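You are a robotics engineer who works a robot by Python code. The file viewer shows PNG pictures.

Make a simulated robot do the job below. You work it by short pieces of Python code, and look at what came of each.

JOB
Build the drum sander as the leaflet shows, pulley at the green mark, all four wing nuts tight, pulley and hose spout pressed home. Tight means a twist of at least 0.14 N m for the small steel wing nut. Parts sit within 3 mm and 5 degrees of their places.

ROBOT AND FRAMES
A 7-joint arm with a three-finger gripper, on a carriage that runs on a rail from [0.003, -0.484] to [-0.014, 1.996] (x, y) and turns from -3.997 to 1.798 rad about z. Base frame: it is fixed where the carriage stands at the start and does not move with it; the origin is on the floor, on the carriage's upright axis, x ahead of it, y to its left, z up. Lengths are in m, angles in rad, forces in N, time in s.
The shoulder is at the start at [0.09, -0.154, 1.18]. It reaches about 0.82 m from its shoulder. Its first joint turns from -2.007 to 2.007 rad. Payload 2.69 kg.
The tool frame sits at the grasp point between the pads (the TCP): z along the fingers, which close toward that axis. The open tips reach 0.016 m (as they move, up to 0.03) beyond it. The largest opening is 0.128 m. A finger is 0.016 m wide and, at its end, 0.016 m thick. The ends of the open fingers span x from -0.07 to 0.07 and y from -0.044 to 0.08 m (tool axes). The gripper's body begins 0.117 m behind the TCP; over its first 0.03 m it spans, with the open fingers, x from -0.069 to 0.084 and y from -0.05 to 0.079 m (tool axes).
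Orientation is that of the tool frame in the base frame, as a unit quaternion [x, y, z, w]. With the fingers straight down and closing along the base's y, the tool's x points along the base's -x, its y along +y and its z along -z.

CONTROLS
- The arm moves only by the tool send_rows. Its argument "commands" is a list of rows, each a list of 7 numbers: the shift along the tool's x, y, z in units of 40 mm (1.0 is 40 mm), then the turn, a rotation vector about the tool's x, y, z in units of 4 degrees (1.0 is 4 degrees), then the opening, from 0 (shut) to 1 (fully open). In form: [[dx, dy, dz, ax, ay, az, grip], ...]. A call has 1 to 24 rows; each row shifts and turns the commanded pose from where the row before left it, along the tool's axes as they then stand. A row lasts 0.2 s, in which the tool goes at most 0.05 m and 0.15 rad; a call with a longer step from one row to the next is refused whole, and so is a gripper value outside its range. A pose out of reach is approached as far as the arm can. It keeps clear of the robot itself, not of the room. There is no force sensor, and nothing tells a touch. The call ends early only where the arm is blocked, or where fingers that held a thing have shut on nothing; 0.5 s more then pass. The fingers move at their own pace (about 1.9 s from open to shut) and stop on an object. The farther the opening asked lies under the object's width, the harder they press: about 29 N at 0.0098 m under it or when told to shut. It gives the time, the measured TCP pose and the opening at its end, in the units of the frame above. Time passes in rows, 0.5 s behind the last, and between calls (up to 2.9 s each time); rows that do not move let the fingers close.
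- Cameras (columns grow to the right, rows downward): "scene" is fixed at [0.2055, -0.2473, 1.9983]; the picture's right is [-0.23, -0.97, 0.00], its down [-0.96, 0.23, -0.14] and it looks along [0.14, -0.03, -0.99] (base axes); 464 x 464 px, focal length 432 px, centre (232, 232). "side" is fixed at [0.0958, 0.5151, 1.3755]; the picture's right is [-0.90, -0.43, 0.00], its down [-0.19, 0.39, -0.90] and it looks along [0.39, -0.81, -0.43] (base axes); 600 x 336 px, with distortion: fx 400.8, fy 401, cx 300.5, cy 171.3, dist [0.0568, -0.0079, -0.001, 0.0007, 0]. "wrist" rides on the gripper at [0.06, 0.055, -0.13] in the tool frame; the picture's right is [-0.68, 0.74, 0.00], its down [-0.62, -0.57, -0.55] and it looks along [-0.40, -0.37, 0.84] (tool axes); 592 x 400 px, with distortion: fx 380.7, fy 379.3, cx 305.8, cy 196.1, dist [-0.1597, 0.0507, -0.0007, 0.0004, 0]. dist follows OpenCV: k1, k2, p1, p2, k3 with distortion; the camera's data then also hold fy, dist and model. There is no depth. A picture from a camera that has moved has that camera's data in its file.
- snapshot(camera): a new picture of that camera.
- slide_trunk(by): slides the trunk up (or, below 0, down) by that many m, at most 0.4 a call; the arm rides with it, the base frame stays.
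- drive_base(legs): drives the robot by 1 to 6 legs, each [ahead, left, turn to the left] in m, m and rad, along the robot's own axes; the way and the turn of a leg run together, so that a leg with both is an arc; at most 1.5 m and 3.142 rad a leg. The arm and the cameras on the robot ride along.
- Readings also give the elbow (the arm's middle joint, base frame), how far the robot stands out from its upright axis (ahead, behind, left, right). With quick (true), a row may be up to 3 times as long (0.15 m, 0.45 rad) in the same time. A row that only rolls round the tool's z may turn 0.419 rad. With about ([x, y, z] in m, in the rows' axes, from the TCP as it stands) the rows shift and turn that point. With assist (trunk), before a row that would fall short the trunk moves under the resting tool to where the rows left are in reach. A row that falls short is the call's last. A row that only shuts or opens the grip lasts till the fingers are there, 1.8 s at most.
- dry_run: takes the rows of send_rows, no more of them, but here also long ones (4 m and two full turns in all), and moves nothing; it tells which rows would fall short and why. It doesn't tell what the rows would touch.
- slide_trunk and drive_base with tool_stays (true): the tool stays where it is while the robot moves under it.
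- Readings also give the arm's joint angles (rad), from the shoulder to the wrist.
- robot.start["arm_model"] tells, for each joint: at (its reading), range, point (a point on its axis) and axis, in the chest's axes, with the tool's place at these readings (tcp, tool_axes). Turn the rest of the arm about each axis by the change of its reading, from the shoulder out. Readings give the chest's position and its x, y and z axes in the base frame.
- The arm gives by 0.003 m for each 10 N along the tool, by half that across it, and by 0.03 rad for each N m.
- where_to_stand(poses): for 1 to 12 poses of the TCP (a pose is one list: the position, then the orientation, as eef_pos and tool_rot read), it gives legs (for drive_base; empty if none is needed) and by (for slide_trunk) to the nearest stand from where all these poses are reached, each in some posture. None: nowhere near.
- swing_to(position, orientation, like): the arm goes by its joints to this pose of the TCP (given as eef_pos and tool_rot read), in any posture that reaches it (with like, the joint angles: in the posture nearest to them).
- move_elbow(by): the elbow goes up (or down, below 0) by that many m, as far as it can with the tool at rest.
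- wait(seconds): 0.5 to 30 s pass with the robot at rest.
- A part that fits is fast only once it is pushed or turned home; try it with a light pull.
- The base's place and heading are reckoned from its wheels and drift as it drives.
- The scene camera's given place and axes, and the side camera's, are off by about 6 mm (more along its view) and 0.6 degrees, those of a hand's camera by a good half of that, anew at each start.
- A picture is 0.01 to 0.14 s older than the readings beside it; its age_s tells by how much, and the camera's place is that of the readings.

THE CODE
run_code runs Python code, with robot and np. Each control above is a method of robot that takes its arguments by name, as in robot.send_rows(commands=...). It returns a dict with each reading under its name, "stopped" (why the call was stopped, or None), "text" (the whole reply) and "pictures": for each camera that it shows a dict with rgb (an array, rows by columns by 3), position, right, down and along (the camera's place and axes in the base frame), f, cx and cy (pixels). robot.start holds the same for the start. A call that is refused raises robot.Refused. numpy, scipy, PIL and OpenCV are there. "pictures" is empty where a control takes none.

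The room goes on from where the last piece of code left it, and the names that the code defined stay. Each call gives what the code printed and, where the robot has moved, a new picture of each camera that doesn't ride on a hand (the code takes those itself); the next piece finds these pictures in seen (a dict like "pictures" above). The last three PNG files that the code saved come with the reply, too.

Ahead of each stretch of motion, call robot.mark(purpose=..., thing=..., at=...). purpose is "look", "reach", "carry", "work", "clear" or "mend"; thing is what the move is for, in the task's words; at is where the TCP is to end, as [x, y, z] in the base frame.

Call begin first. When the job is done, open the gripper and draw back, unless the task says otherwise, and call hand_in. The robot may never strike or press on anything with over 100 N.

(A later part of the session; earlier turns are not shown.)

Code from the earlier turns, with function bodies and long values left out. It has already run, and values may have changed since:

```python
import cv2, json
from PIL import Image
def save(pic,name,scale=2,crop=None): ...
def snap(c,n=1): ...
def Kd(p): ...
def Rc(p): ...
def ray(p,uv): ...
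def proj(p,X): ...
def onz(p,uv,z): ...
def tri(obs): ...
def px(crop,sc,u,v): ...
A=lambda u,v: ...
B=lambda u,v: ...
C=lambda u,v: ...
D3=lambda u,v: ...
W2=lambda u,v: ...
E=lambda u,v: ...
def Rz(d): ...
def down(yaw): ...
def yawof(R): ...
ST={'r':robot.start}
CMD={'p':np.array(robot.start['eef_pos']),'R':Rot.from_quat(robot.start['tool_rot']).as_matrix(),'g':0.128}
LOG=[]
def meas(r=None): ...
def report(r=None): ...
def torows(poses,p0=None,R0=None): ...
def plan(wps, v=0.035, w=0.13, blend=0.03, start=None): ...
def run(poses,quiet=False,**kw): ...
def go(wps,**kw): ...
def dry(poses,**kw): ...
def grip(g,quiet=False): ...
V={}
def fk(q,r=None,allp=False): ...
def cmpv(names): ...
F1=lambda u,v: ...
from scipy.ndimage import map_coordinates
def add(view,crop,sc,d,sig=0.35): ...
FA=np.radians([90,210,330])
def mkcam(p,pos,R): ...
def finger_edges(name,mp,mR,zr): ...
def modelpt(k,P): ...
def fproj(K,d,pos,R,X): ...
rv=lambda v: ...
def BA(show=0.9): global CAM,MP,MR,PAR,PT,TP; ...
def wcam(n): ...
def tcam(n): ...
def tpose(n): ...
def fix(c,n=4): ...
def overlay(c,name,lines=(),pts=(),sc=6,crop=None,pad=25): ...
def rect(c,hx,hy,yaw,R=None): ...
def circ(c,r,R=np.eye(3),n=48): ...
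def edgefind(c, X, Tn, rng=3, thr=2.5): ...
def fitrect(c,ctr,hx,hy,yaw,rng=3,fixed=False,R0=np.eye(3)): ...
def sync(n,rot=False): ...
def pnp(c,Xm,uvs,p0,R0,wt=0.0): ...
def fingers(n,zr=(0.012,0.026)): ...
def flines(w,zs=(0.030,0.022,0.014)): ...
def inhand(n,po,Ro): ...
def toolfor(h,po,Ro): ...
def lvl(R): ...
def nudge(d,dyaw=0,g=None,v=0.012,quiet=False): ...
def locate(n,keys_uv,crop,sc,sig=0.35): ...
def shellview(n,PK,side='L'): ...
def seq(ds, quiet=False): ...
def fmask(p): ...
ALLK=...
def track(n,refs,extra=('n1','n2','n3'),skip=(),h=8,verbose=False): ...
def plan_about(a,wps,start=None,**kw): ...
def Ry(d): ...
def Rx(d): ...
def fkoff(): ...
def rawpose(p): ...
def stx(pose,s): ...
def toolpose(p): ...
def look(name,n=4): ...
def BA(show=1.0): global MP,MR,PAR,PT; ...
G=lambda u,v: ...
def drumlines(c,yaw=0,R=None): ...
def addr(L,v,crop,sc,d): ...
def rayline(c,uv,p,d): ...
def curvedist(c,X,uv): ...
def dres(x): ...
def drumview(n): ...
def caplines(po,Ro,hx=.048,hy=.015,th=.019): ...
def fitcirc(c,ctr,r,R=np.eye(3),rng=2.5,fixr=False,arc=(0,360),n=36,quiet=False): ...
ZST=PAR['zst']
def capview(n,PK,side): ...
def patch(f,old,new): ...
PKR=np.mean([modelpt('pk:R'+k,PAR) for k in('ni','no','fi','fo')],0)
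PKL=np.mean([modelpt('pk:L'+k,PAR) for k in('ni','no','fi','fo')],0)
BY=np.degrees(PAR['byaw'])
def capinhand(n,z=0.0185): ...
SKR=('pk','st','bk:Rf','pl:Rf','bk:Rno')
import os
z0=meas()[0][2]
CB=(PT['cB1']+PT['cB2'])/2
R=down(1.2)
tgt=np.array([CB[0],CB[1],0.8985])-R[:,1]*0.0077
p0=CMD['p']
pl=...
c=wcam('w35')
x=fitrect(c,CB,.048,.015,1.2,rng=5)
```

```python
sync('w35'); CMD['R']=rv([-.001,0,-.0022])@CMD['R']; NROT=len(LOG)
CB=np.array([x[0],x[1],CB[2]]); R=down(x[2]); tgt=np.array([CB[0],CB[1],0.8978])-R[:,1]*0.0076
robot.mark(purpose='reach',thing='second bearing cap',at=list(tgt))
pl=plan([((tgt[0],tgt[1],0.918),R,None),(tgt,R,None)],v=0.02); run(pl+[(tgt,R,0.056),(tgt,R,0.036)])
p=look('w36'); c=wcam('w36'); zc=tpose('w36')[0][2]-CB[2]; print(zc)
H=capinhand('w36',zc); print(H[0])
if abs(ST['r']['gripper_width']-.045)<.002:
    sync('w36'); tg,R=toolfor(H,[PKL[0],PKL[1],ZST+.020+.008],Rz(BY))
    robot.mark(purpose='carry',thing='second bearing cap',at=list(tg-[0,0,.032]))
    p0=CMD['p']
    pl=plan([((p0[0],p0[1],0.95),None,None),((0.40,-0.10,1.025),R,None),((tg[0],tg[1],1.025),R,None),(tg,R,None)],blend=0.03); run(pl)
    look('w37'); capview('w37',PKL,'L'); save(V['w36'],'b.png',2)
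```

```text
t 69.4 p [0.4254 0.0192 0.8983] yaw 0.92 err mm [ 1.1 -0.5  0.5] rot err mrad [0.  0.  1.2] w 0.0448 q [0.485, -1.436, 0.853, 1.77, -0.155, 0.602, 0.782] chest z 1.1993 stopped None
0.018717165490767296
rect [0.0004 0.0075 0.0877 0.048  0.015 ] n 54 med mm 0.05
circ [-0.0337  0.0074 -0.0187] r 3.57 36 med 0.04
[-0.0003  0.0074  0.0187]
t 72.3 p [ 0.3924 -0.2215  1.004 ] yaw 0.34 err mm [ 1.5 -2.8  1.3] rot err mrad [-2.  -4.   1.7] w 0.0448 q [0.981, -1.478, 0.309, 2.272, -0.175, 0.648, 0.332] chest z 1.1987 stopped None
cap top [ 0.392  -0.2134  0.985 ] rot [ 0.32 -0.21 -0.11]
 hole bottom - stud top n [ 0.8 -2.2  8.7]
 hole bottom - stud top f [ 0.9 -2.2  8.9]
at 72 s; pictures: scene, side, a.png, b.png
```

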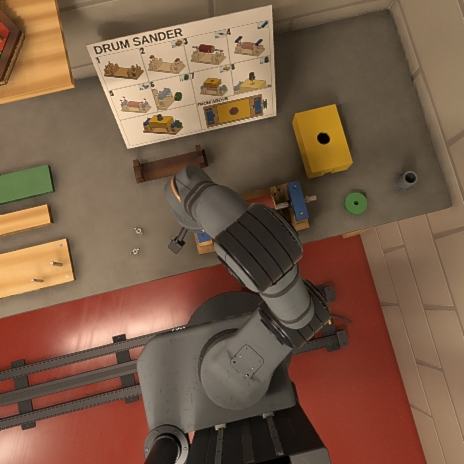

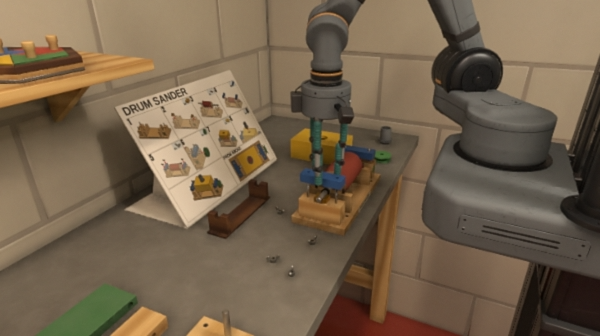

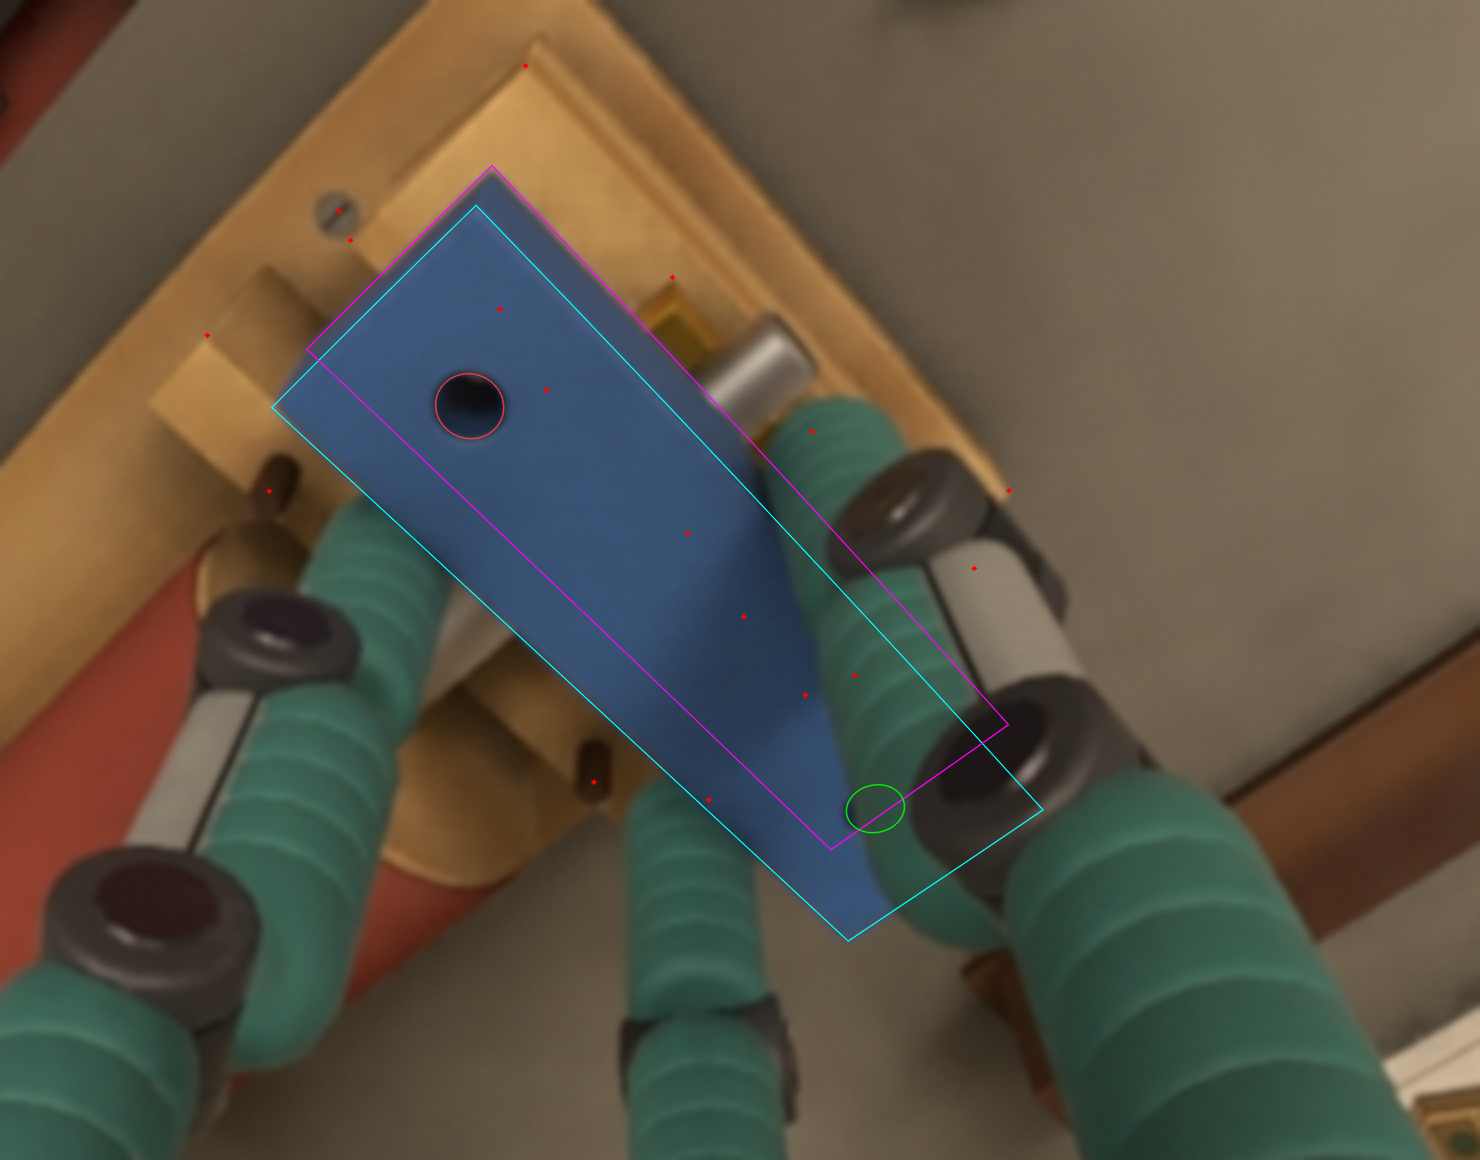

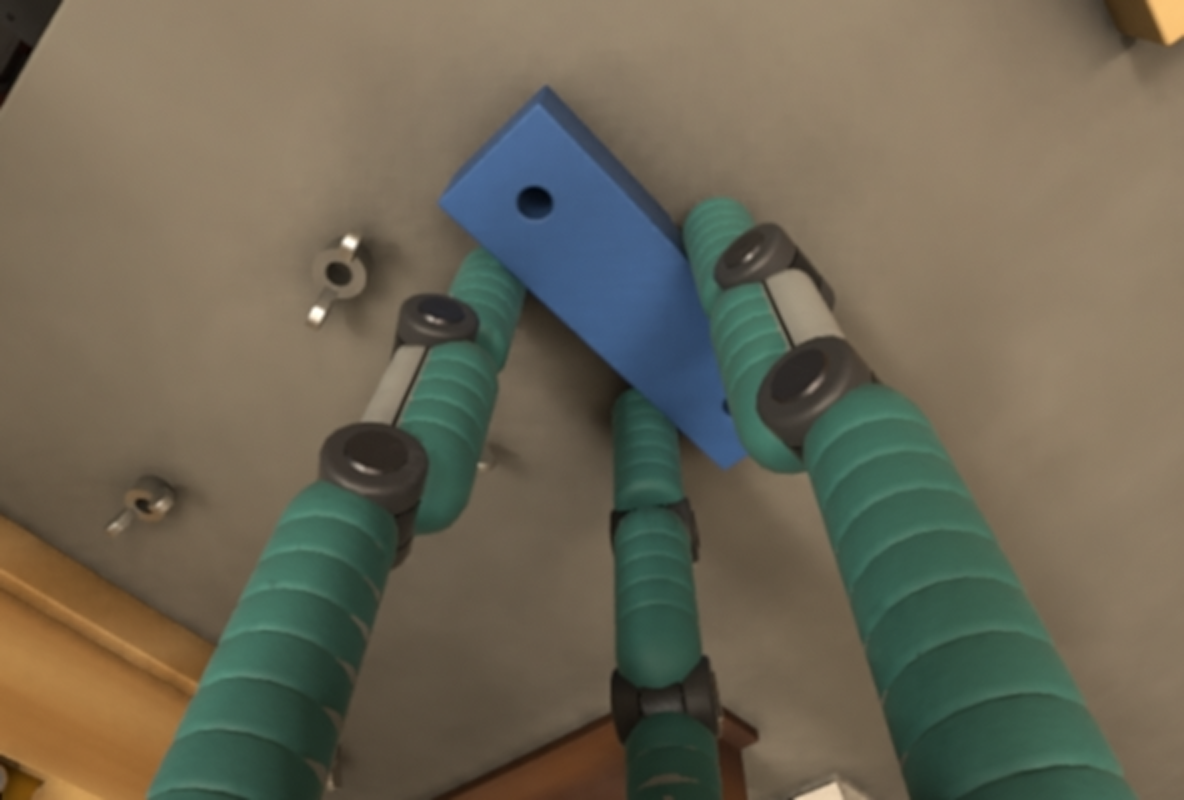

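```python
d={'sc:Ln':(337,217),'bk:Lno':(525,70),'wl:Lno':(205,341),'dt:Ln':(268,497),'dt:Lf':(594,786),'pk:Lno':(672,282)}
add('w37',(150,0),4,d); locate('w37',d,(150,0),4); capview('w37',PKL,'L')
SKL=('pk','st','bk:Lf','bk:Lni','pl:Lf','bk:R','dt:R','sc:R','wl:R','sc:Lf','wl:Lf','pl:R')
a=TP['w37'];b=CAM['w37']
track('w37',['w6'],extra=('n2','n3'),skip=SKL,verbose=True); capview('w37',PKL,'L')
tp,tR=tpose('w37'); e=(PKL-(tp+tR@H[0]))*1000
sync('w37'); seq([(e[0]*.6,e[1]*.6,-2.5),(e[0]*.3,e[1]*.3,-2.5)])
look('w38'); track('w38',['w37'],skip=SKL); capview('w38',PKL,'L'); os.remove('a.png')
```

```text
locate [-0.4  0.4 -0.7  0.5 -0.1 -0.6] [ 0.2 -0.4 -0.2  0.2  0.3 -0.1  0.  -0.1 -0.2  0.3 -0.1  0.1]
cap top [ 0.3915 -0.213   0.9844] rot [ 0.29 -0.22 -0.08]
 hole bottom - stud top n [ 0.4 -1.8  8. ]
 hole bottom - stud top f [ 0.5 -1.8  8.3]
track w37 2 pts, corr [-0.4  0.1 -0.8  0.4 -0.2  0.2] med px 0.14 tcp [ 0.3912 -0.2207  1.0029] rot [-1.6 -3.8] yaw 0.29
[('bk:Lno', [-0.2, 0.0]), ('sc:Ln', [0.3, -0.1])]
cap top [ 0.3916 -0.2133  0.9842] rot [ 0.33 -0.22 -0.09]
 hole bottom - stud top n [ 0.4 -2.1  7.9]
 hole bottom - stud top f [ 0.5 -2.1  8.1]
t 73.2 p [ 0.391  -0.218   0.9985] yaw 0.34 err mm [0.1 0.8 0.6] rot err mrad [-2.  -4.   1.7] w 0.0448 q [0.979, -1.485, 0.323, 2.276, -0.169, 0.625, 0.346] chest z 1.1987 stopped None
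track w38 3 pts, corr [-0.6 -0.9 -0.1  0.3 -0.1 -0.3] med px 0.16 tcp [ 0.3905 -0.2185  0.9982] rot [-1.4 -4.3] yaw 0.30
cap top [ 0.3909 -0.2111  0.9795] rot [ 0.35 -0.25 -0.08]
 hole bottom - stud top n [-0.3  0.1  3.1]
 hole bottom - stud top f [-0.2  0.1  3.4]
at 73 s; pictures: scene, side
```

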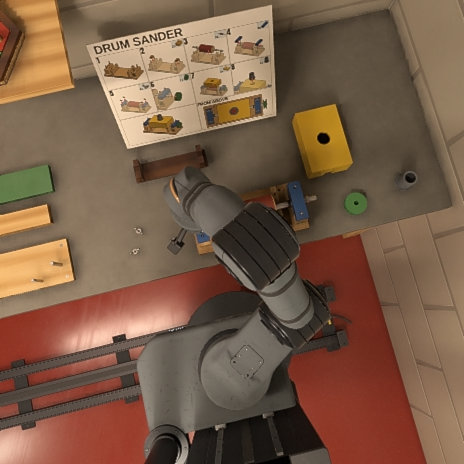

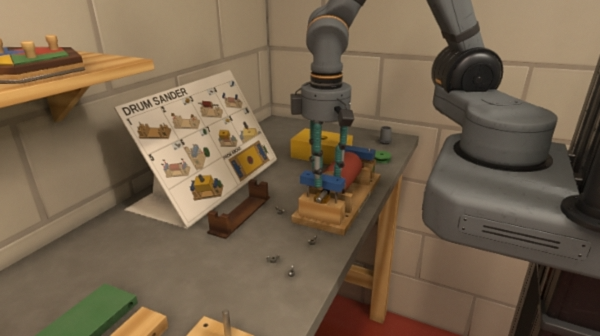

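```python
sync('w38'); seq([(0.1,-0.1,-2),(0,0,-2),(0,0,-2),(0,0,-2.5)])
look('w39'); track('w39',['w37'],skip=SKL); capview('w39',PKL,'L')
if tpose('w39')[0][2]-CMD['p'][2]<0.0018:
    dz=1000*(0.9698-tpose('w39')[0][2]); seq([(0,0,dz*f) for f in(.2,.3,.3,.14,.06)])
    look('w40'); track('w40',['w39'],skip=SKL); capview('w40',PKL,'L')
    if tpose('w40')[0][2]<0.973:
        robot.mark(purpose='clear',thing='second bearing cap',at=list(CMD['p']+[0,0,.04]))
        grip(0.054); look('w41'); track('w41',['w40'],skip=SKL)
        overlay(wcam('w41'),'a.png',caplines(np.array([PKL[0],PKL[1],PAR['zb']+.0295]),Rz(BY),th=.0195)+[circ(modelpt('st:Ln',PAR),.003),circ(modelpt('st:Lf',PAR),.003)],sc=5)
```

```text
t 74.4 p [ 0.3908 -0.2179  0.9893] yaw 0.34 err mm [ 0.2  0.7 -0.4] rot err mrad [-2.  -4.   1.7] w 0.0448 q [0.983, -1.489, 0.356, 2.285, -0.157, 0.579, 0.358] chest z 1.1987 stopped None
track w39 3 pts, corr [-0.3 -0.5 -0.   0.1 -0.2 -0.5] med px 0.18 tcp [ 0.3906 -0.2185  0.9887] rot [-1.8 -3.7] yaw 0.31
cap top [ 0.391  -0.2112  0.9699] rot [ 0.35 -0.21 -0.1 ]
 hole bottom - stud top n [-0.2  0.  -6.4]
 hole bottom - stud top f [-0.   0.1 -6.2]
t 75.7 p [ 0.3908 -0.2174  0.97  ] yaw 0.34 err mm [ 0.2  1.2 -0.9] rot err mrad [-2.  -4.   1.7] w 0.0448 q [0.991, -1.497, 0.415, 2.295, -0.136, 0.496, 0.382] chest z 1.1987 stopped None
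track w40 3 pts, corr [ 0.1 -0.9 -0.6  0.2  0.1  0.3] med px 0.11 tcp [ 0.3909 -0.2186  0.9696] rot [-1.5 -4.4] yaw 0.33
cap top [ 0.3913 -0.2112  0.9508] rot [ 0.38 -0.25 -0.09]
 hole bottom - stud top n [  0.2  -0.1 -25.5]
 hole bottom - stud top f [  0.3   0.  -25.2]
t 76.5 p [ 0.3908 -0.2174  0.97  ] yaw 0.34 err mm [ 0.2  1.2 -0.9] rot err mrad [-2.  -4.   1.7] w 0.0545 q [0.991, -1.497, 0.415, 2.295, -0.136, 0.496, 0.382] chest z 1.1987 stopped None
track w41 3 pts, corr [ 0.2 -0.6 -0.1 -0.  -0.1 -0.1] med px 0.01 tcp [ 0.391  -0.2184  0.9701] rot [-1.7 -4.6] yaw 0.31
a.png crop (191, 16, 434, 259) sc 4
at 77 s; pictures: scene, side, a.png
```

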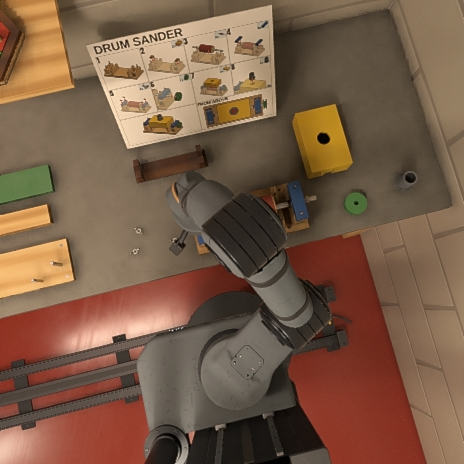

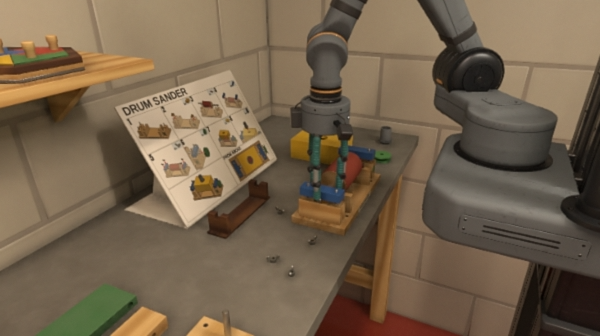

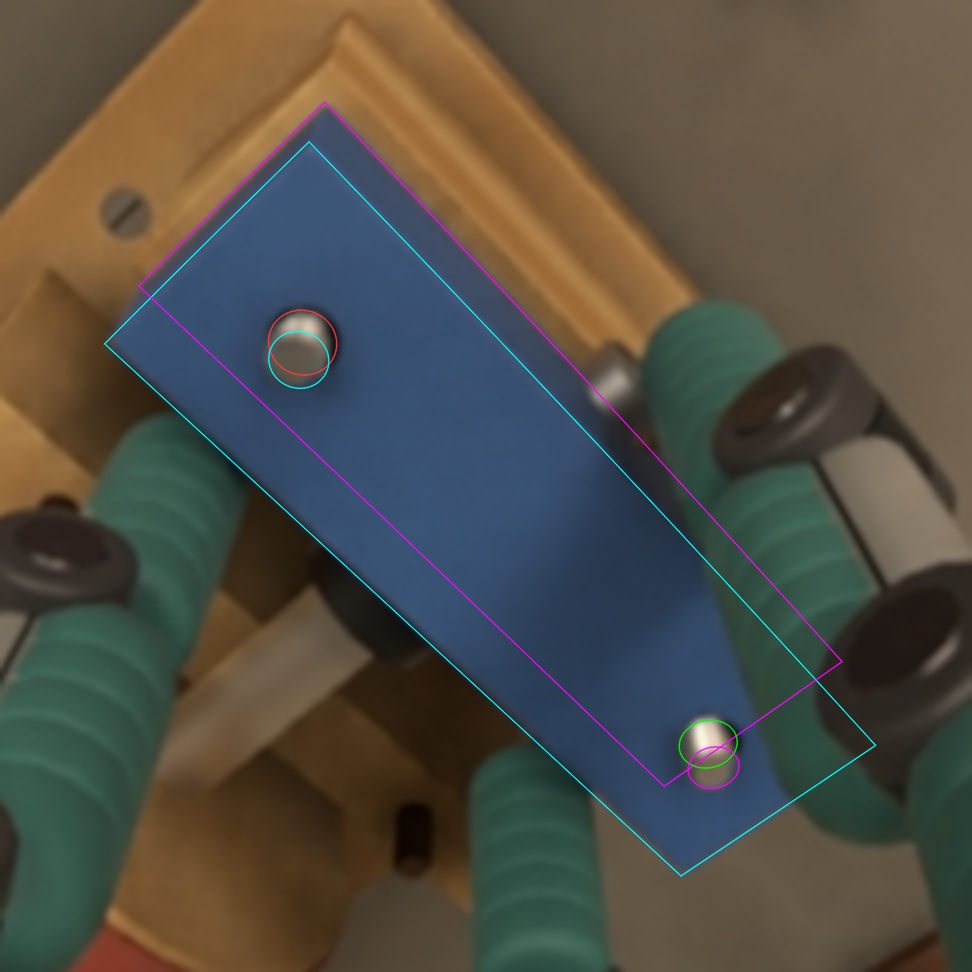

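```python
def tile(c,X,lines=(),half=32,sc=7):
    u=proj(c,X).round().astype(int); a=np.pad(c['rgb'],((80,80),(80,80),(0,0))); x0,y0=u-half
    a=cv2.resize(np.ascontiguousarray(a[y0+80:y0+80+2*half,x0+80:x0+80+2*half]),None,fx=sc,fy=sc,interpolation=cv2.INTER_CUBIC)
    a=(255*np.clip(a/255*1.25,0,1)**0.85).astype(np.uint8)
    for i,l in enumerate(lines): cv2.polylines(a,[(((np.atleast_2d(proj(c,l))-[x0,y0]+.5)*sc-.5)*16).round().astype(np.int32)],False,[(0,255,255),(255,0,255),(0,255,0),(255,60,60)][i%4],1,cv2.LINE_AA,4)
    return a
def mont(ts,name,nc=3):
    ts=list(ts)
    while len(ts)%nc: ts.append(ts[0]*0)
    Image.fromarray(np.vstack([np.hstack(ts[i:i+nc]) for i in range(0,len(ts),nc)])).save(name)
N4=tri([(wcam('w35'),W2(375.5,212)),(wcam('w36'),W2(338,273.5)),(CAM['scene'],A(525,851))]); print(N4,PT['n1'],PT['n2'],PT['n3'])
N4=onz(wcam('w36'),W2(338,273.5),PT['n2'][2])
L=[('w36',N4),('w36',PT['n2']),('w35',PT['n2']),('w23',PT['n1']),('w22',PT['n1']),('w22',PT['n3']),('w17',PT['n2']),('w6',PT['n2'])]
mont([tile(wcam(n),X+[0,0,.003]) for n,X in L]+[tile(CAM['side'],PT['n3'],half=16,sc=14)],'a.png')
```

```text
(array([ 0.3738, -0.0232,  0.8668]), [np.float64(0.2), np.float64(0.2), np.float64(0.4)]) [ 0.4997 -0.2098  0.8665] [ 0.3788 -0.132   0.8666] [ 0.4259 -0.0438  0.8665]
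at 77 s; pictures: a.png
```

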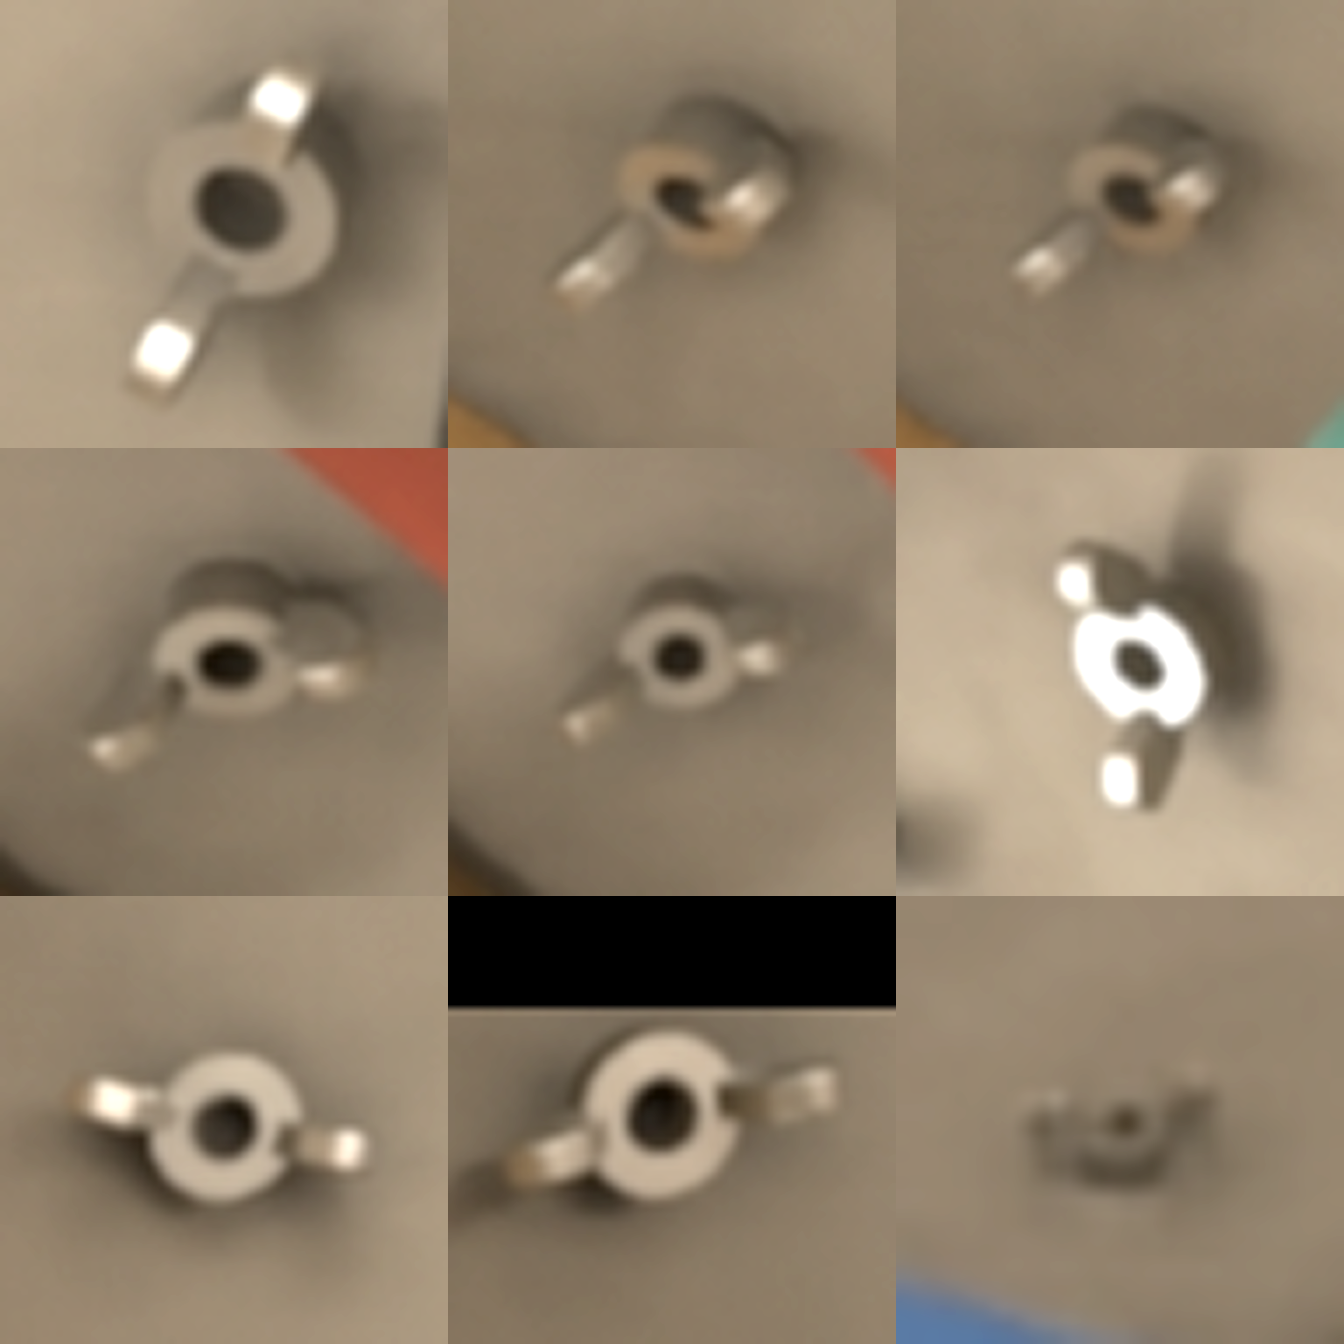

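```python
def tuv(i,u,v,L=L,half=32,sc=7,dz=.003):
    n,X=L[i]; o=proj(wcam(n),X+[0,0,dz]).round().astype(int)-half; return (wcam(n),px(o,sc,u%(2*half*sc),v%(2*half*sc)))
a=tri([tuv(1,585,277),tuv(2,1038,268),tuv(6,112,1100),tuv(7,553,1157),(wcam('w2'),px((0,0),10,945,372))]);b=tri([tuv(1,748,203),tuv(2,1187,188),tuv(6,345,1150),tuv(7,812,1090),(wcam('w2'),px((0,0),10,1148,70))])
print(a,b,1000*(a[0]-PT['n2']),1000*(b[0]-PT['n2']))
zw=(a[0][2]+b[0][2])/2; ang=lambda d:np.degrees(np.arctan2(d[1],d[0]))
NUT={'n2':(PT['n2'].copy(),ang(b[0]-a[0]))}
for k,X,i,u1,u2 in[('n4',N4,0,(162,350),(278,98)),('n1',PT['n1'],3,(112,750),(330,677)),('n3',PT['n3'],5,(1075,581),(1119,777))]:
    d=onz(*tuv(i,*u2),zw)-onz(*tuv(i,*u1),zw); NUT[k]=(X.copy(),ang(d)); print(k,np.linalg.norm(d))
print(NUT)
fitcirc(wcam('w17'),PT['n2'],.0065); fitcirc(wcam('w17'),PT['n2'],.003); fitcirc(wcam('w6'),PT['n2'],.0065); fitcirc(wcam('w36'),N4,.003)
def nutlines(X,yaw,R=None):
    R=Rz(yaw) if R is None else R; X=np.array(X)
    w=np.array([(5,0),(9,7),(11.5,8.3),(14,6.5),(13.5,2),(6.5,-7)])/1000
    return [circ(X,.0066,R),circ(X-R[:,2]*.008,.0066,R),circ(X,.003,R)]+[X+np.c_[s*w[:,0],0*w[:,0]+t*.0015,w[:,1]]@R.T for s in(1,-1) for t in(1,-1)]
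K_=['n4','n2','n2','n1','n1','n3','n2','n2']
mont([tile(wcam(n),X+[0,0,.003],nutlines(*NUT[k])) for (n,X),k in zip(L,K_)]+[tile(CAM['side'],PT['n3'],nutlines(*NUT['n3']),half=16,sc=14)],'a.png')
```

```text
(array([ 0.3758, -0.1419,  0.8713]), [np.float64(0.2), np.float64(0.2), np.float64(0.2), np.float64(0.5), np.float64(0.5)]) (array([ 0.3813, -0.121 ,  0.8715]), [np.float64(0.2), np.float64(0.5), np.float64(0.4), np.float64(0.3), np.float64(0.4)]) [-2.9788 -9.8678  4.6717] [ 2.5667 10.9817  4.8592]
n4 0.021478325490007347
n1 0.021805391993817702
n3 0.02088414515820498
{'n2': (array([ 0.3788, -0.132 ,  0.8666]), np.float64(75.10547034112915)), 'n4': (array([ 0.3737, -0.0235,  0.8666]), np.float64(106.00458730765938)), 'n1': (array([ 0.4997, -0.2098,  0.8665]), np.float64(-17.397721962609083)), 'n3': (array([ 0.4259, -0.0438,  0.8665]), np.float64(-139.69639421658826))}
circ [ 0.3788 -0.1323  0.8666] r 6.60 33 med 0.06
circ [ 0.3788 -0.1324  0.8666] r 2.85 36 med 0.06
circ [ 0.3787 -0.1321  0.8666] r 6.63 32 med 0.06
circ [ 0.3737 -0.0234  0.8666] r 3.09 36 med 0.01
at 77 s; pictures: a.png
```

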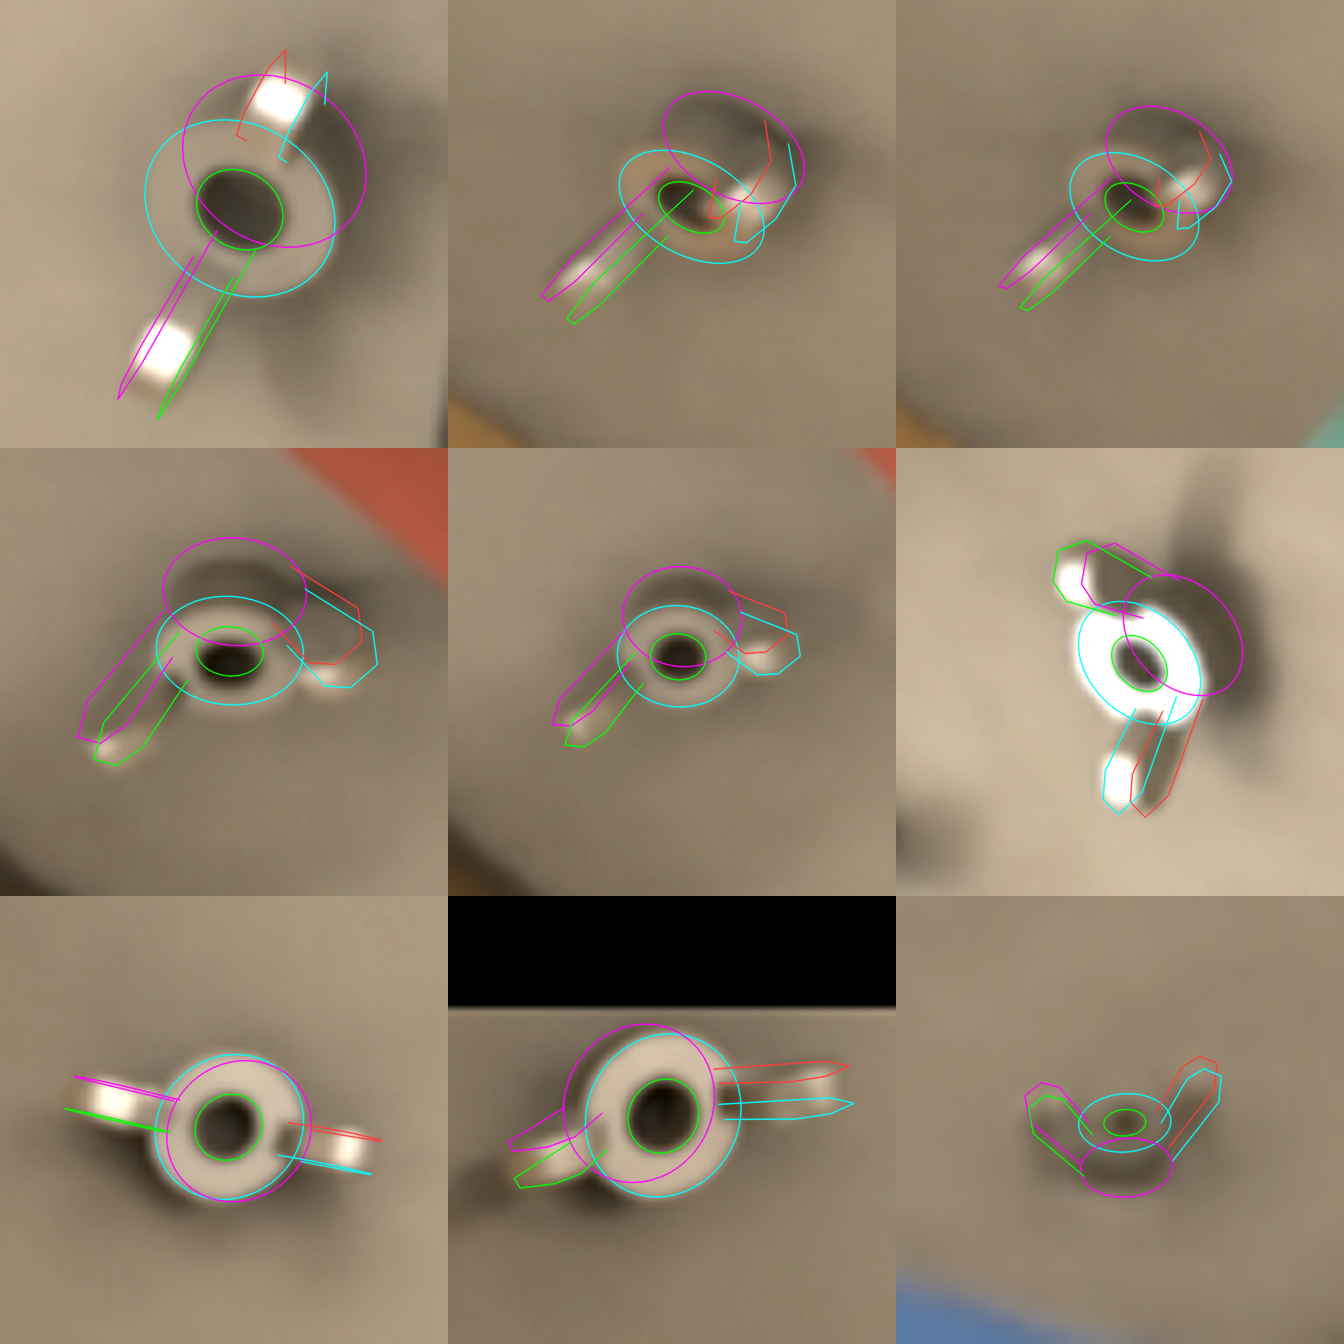

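```python
def tipz(n):
    p=V[n];c=tcam(n);rho=p['rd']['gripper_width']/2+PAR['rho0'];im=p['rgb'].astype(float);T=im[...,1]-im[...,0];o=[]
    for a in FA:
        ax=rho*np.array([np.cos(a),np.sin(a)]);d=MP[:2]-ax;d/=np.linalg.norm(d);zs=np.arange(0.005,0.045,.0001)
        U=proj(c,np.c_[np.tile(ax+d*.0065,(len(zs),1)),zs]);f=map_coordinates(T,[U[:,1],U[:,0]],order=3);g=np.convolve(np.gradient(f),np.ones(25)/25,'same');o.append(round(1000*zs[g.argmin()],1))
    return o
for n in['w0','w22','w28','w2','w12','w13','w5','w14']: print(n,V[n]['rd']['gripper_width'],tipz(n))
def nutlines(X,yaw,R=None):
    R=Rz(yaw) if R is None else R; X=np.array(X)
    w=np.array([(4.8,0),(8.5,4.3),(10.7,5),(12.7,3.7),(13,1),(6.7,-6)])/1000
    return [circ(X,.0067,R),circ(X-R[:,2]*.007,.0067,R),circ(X,.003,R)]+[X+np.c_[s*w[:,0],0*w[:,0]+t*.0015,w[:,1]]@R.T for s in(1,-1) for t in(1,-1)]
HUB=0.0012*np.array([np.cos(FA[2]),np.sin(FA[2]),0])
sync('w41'); X,psi=NUT['n2']; R=down(psi+60); tgt=np.array([X[0],X[1],0.8905])-R@HUB
robot.mark(purpose='reach',thing='first wing nut',at=list(tgt))
p0=CMD['p']
pl=plan([((p0[0],p0[1],1.012),None,None),((tgt[0],tgt[1],1.005),down(110),0.028),((tgt[0],tgt[1],0.96),R,None),((tgt[0],tgt[1],0.918),R,None)],blend=0.015,w=0.145); dry(pl); run(pl)
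look('w42'); print(tipz('w42')); c=wcam('w42'); X2,_=fitcirc(c,X,.003,rng=4)
overlay(c,'a.png',nutlines(X2,psi),sc=8,pad=45)
```

```text
w0 0.1279 [np.float64(17.0), np.float64(15.7), np.float64(16.6)]
w22 0.1156 [np.float64(21.4), np.float64(20.0), np.float64(21.2)]
w28 0.058 [np.float64(30.5), np.float64(29.3), np.float64(30.1)]
w2 0.0456 [np.float64(30.9), np.float64(30.3), np.float64(30.8)]
w12 0.0405 [np.float64(30.6), np.float64(30.2), np.float64(30.7)]
w13 0.0405 [np.float64(30.5), np.float64(27.4), np.float64(31.0)]
w5 0.032 [np.float64(30.3), np.float64(22.0), np.float64(30.6)]
w14 0.0307 [np.float64(29.8), np.float64(26.1), np.float64(30.4)]
every row is in reach
t 81.1 p [ 0.3787 -0.1317  0.9182] yaw 135.08 err mm [1.1 0.  0.2] rot err mrad [ 0.8  1.8 -0.5] w 0.0279 q [0.796, -1.567, 0.607, 2.272, -0.07, 0.302, -1.674] chest z 1.1985 stopped None
[np.float64(29.5), np.float64(29.9), np.float64(29.6)]
circ [ 0.379  -0.1316  0.8666] r 2.96 36 med 0.04
a.png crop (247, 66, 363, 203) sc 8
at 81 s; pictures: scene, side, a.png
```

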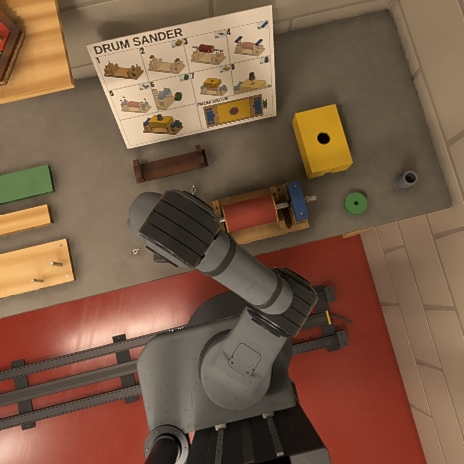

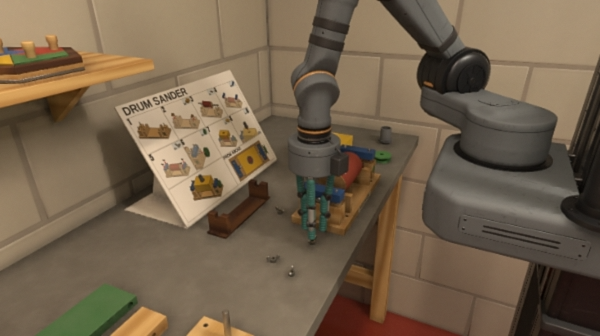

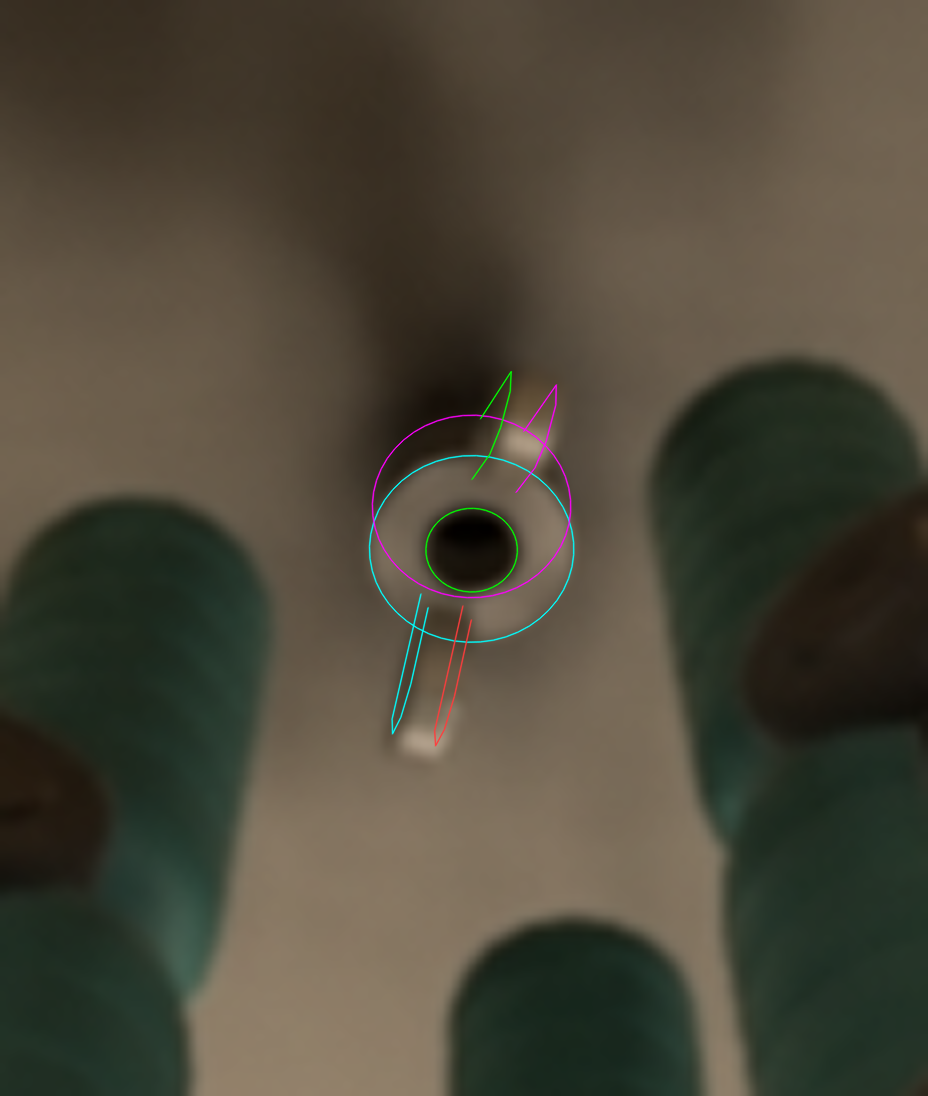

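```python
def nutlines(X,yaw,R=None):
    R=Rz(yaw) if R is None else R; X=np.array(X)
    w=np.array([(4.8,0),(8.7,5.8),(11,6.8),(12.8,5.3),(13.2,2),(6.7,-6)])/1000
    return [circ(X,.0067,R),circ(X-R[:,2]*.007,.0067,R),circ(X,.003,R)]+[X+np.c_[s*w[:,0],0*w[:,0]+t*.0015,w[:,1]]@R.T for s in(1,-1) for t in(1,-1)]
sync('w42'); R=down(psi+60.7); tgt=np.array([X2[0],X2[1],0.8897])-R@HUB
robot.mark(purpose='reach',thing='first wing nut',at=list(tgt))
go([((tgt[0],tgt[1],0.905),R,None),(tgt,R,0.025)],v=0.016)
look('w43'); c=wcam('w43'); X3,_=fitcirc(c,X2,.003,rng=4); tp,tR=tpose('w43'); h=tR.T@(X3-tp); print('in tool',h)
t1=tile(c,X3,nutlines(X3,psi),half=50)
if np.linalg.norm((h-HUB)[:2])<.0018:
    grip(0.008); look('w44'); c=wcam('w44'); mont([t1,tile(c,X3,half=50)],'a.png',2)
else: mont([t1],'a.png',1)
```

```text
t 82.1 p [ 0.3774 -0.1318  0.889 ] yaw 135.80 err mm [-0.4 -0.5 -0.7] rot err mrad [ 2.6  1.1 -0.1] w 0.0248 q [0.806, -1.58, 0.712, 2.257, -0.04, 0.199, -1.662] chest z 1.1985 stopped None
circ [ 0.3787 -0.1316  0.8666] r 3.01 36 med 0.05
in tool [ 0.0013 -0.0012  0.0232]
t 82.9 p [ 0.3774 -0.1317  0.8892] yaw 135.80 err mm [-0.4 -0.4 -0.5] rot err mrad [ 2.6  1.1 -0.1] w 0.015 q [0.806, -1.58, 0.712, 2.258, -0.04, 0.199, -1.662] chest z 1.1985 stopped None
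at 83 s; pictures: scene, side, a.png
```

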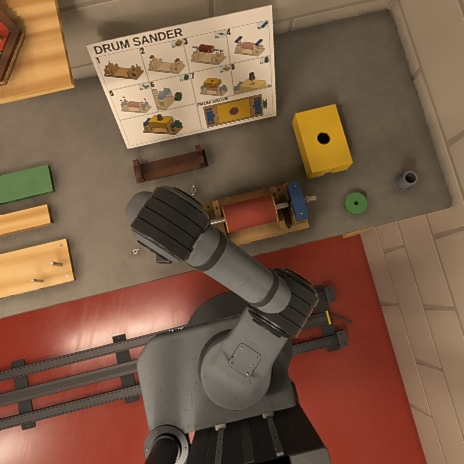

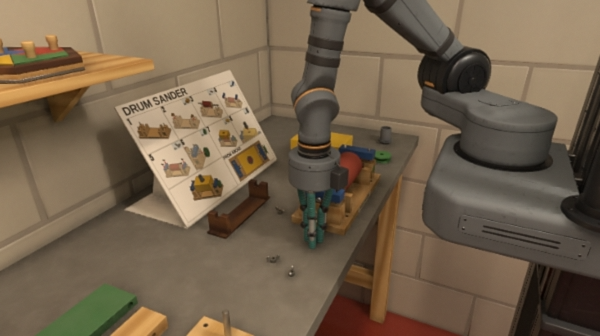

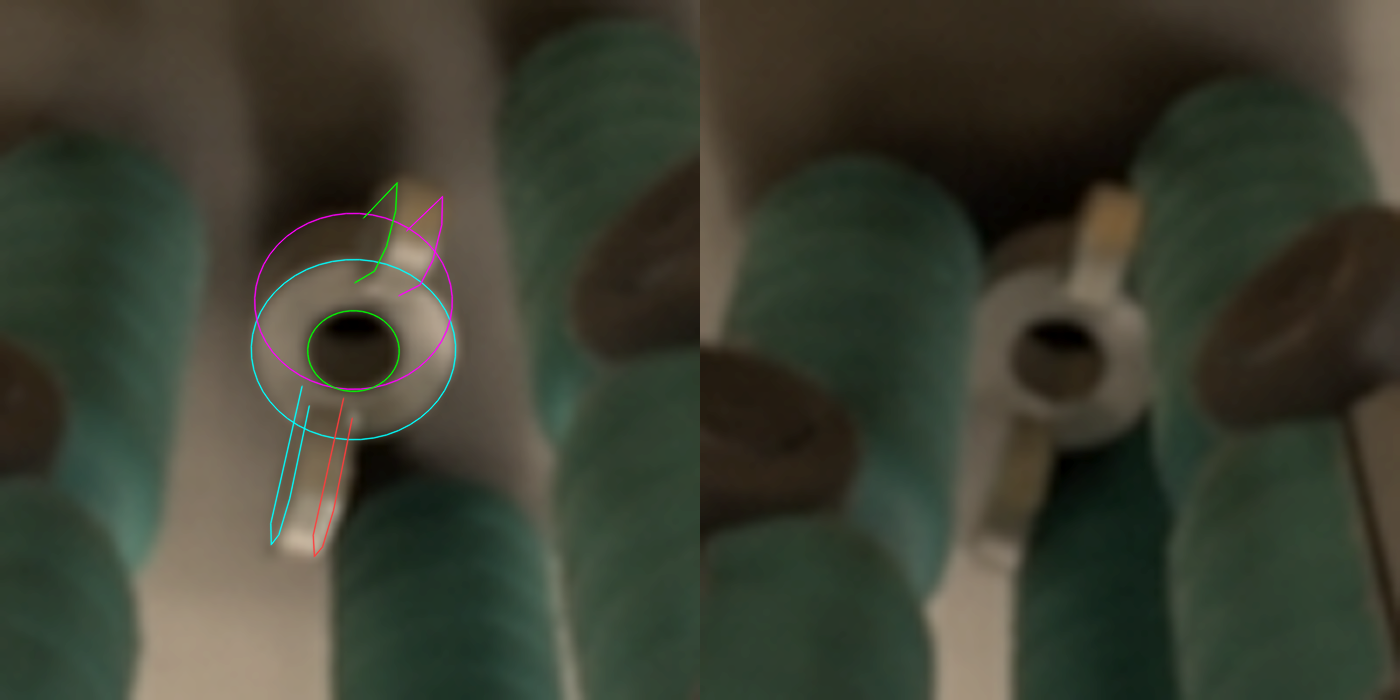

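```python
RF=np.diag([-1.,1,-1])
def ucam(n): return mkcam(V[n],RF@MP,RF@MR)   # tool frame turned upright (= base axes at yaw 0)
def nutinhand(n,z):
    X,r=fitcirc(ucam(n),RF@(HUB+[0,0,z]),.003,rng=4); return RF@X
ZN=tpose('w44')[0][2]-0.8666; hn=nutinhand('w44',ZN); print(hn)
t0=tile(ucam('w44'),RF@hn,nutlines(RF@hn,120),half=45)
sync('w44'); STUD=modelpt('st:Ln',PAR); R=down(183); tg=STUD+[0,0,.0075+.020]-R@hn
robot.mark(purpose='carry',thing='first wing nut',at=list(tg-[0,0,.02]))
p0=CMD['p']
pl=plan([((p0[0],p0[1],1.02),None,None),((tg[0],tg[1],1.02),R,None),(tg,R,None)],blend=0.025)
def turnposes(axis,deg,step=20,dz=0,g=None,start=None):
    p,R,g0=start or (CMD['p'],CMD['R'],CMD['g']); n=1
    while True:
        wt=np.array([min(1,(i+1)/2,(n-i)/2) for i in range(n)])
        if wt.sum()*step>=abs(deg): break
        n+=1
    a=np.array([axis[0],axis[1],p[2]])
    return [(a+Rz(deg*f)@(p-a)+[0,0,dz*f],Rz(deg*f)@R,g0 if g is None else g) for f in np.cumsum(wt)/wt.sum()]
dry(pl+turnposes(STUD,-325,start=(tg-[0,0,.02],R,.008))); run(pl)
look('w45'); c=wcam('w45'); hn=nutinhand('w45',ZN); print(hn)
mont([t0,tile(ucam('w45'),RF@hn,nutlines(RF@hn,120),half=45),tile(c,STUD,[circ(STUD,.003)],half=45)],'a.png')
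ZCAP=PAR['zb']+.0295
overlay(c,'b.png',caplines(np.array([PKL[0],PKL[1],ZCAP]),Rz(BY),th=.0195),[modelpt(k,PAR) for k in ALLK if k[3]=='L'],sc=2,crop=(0,0,592,400))
```

```text
circ [-0.0005 -0.0015 -0.0233] r 3.09 36 med 0.09
[ 0.0005 -0.0015  0.0233]
every row is in reach
t 85.9 p [ 0.3595 -0.2114  1.0071] yaw -176.91 err mm [2.6 1.5 0.1] rot err mrad [-2.1  3.9  1.6] w 0.015 q [0.955, -1.543, 0.232, 2.381, -0.157, 0.616, -2.772] chest z 1.1997 stopped None
circ [-0.0005 -0.0014 -0.0233] r 3.09 36 med 0.05
[ 0.0005 -0.0014  0.0233]
at 86 s; pictures: scene, side, a.png, b.png
```

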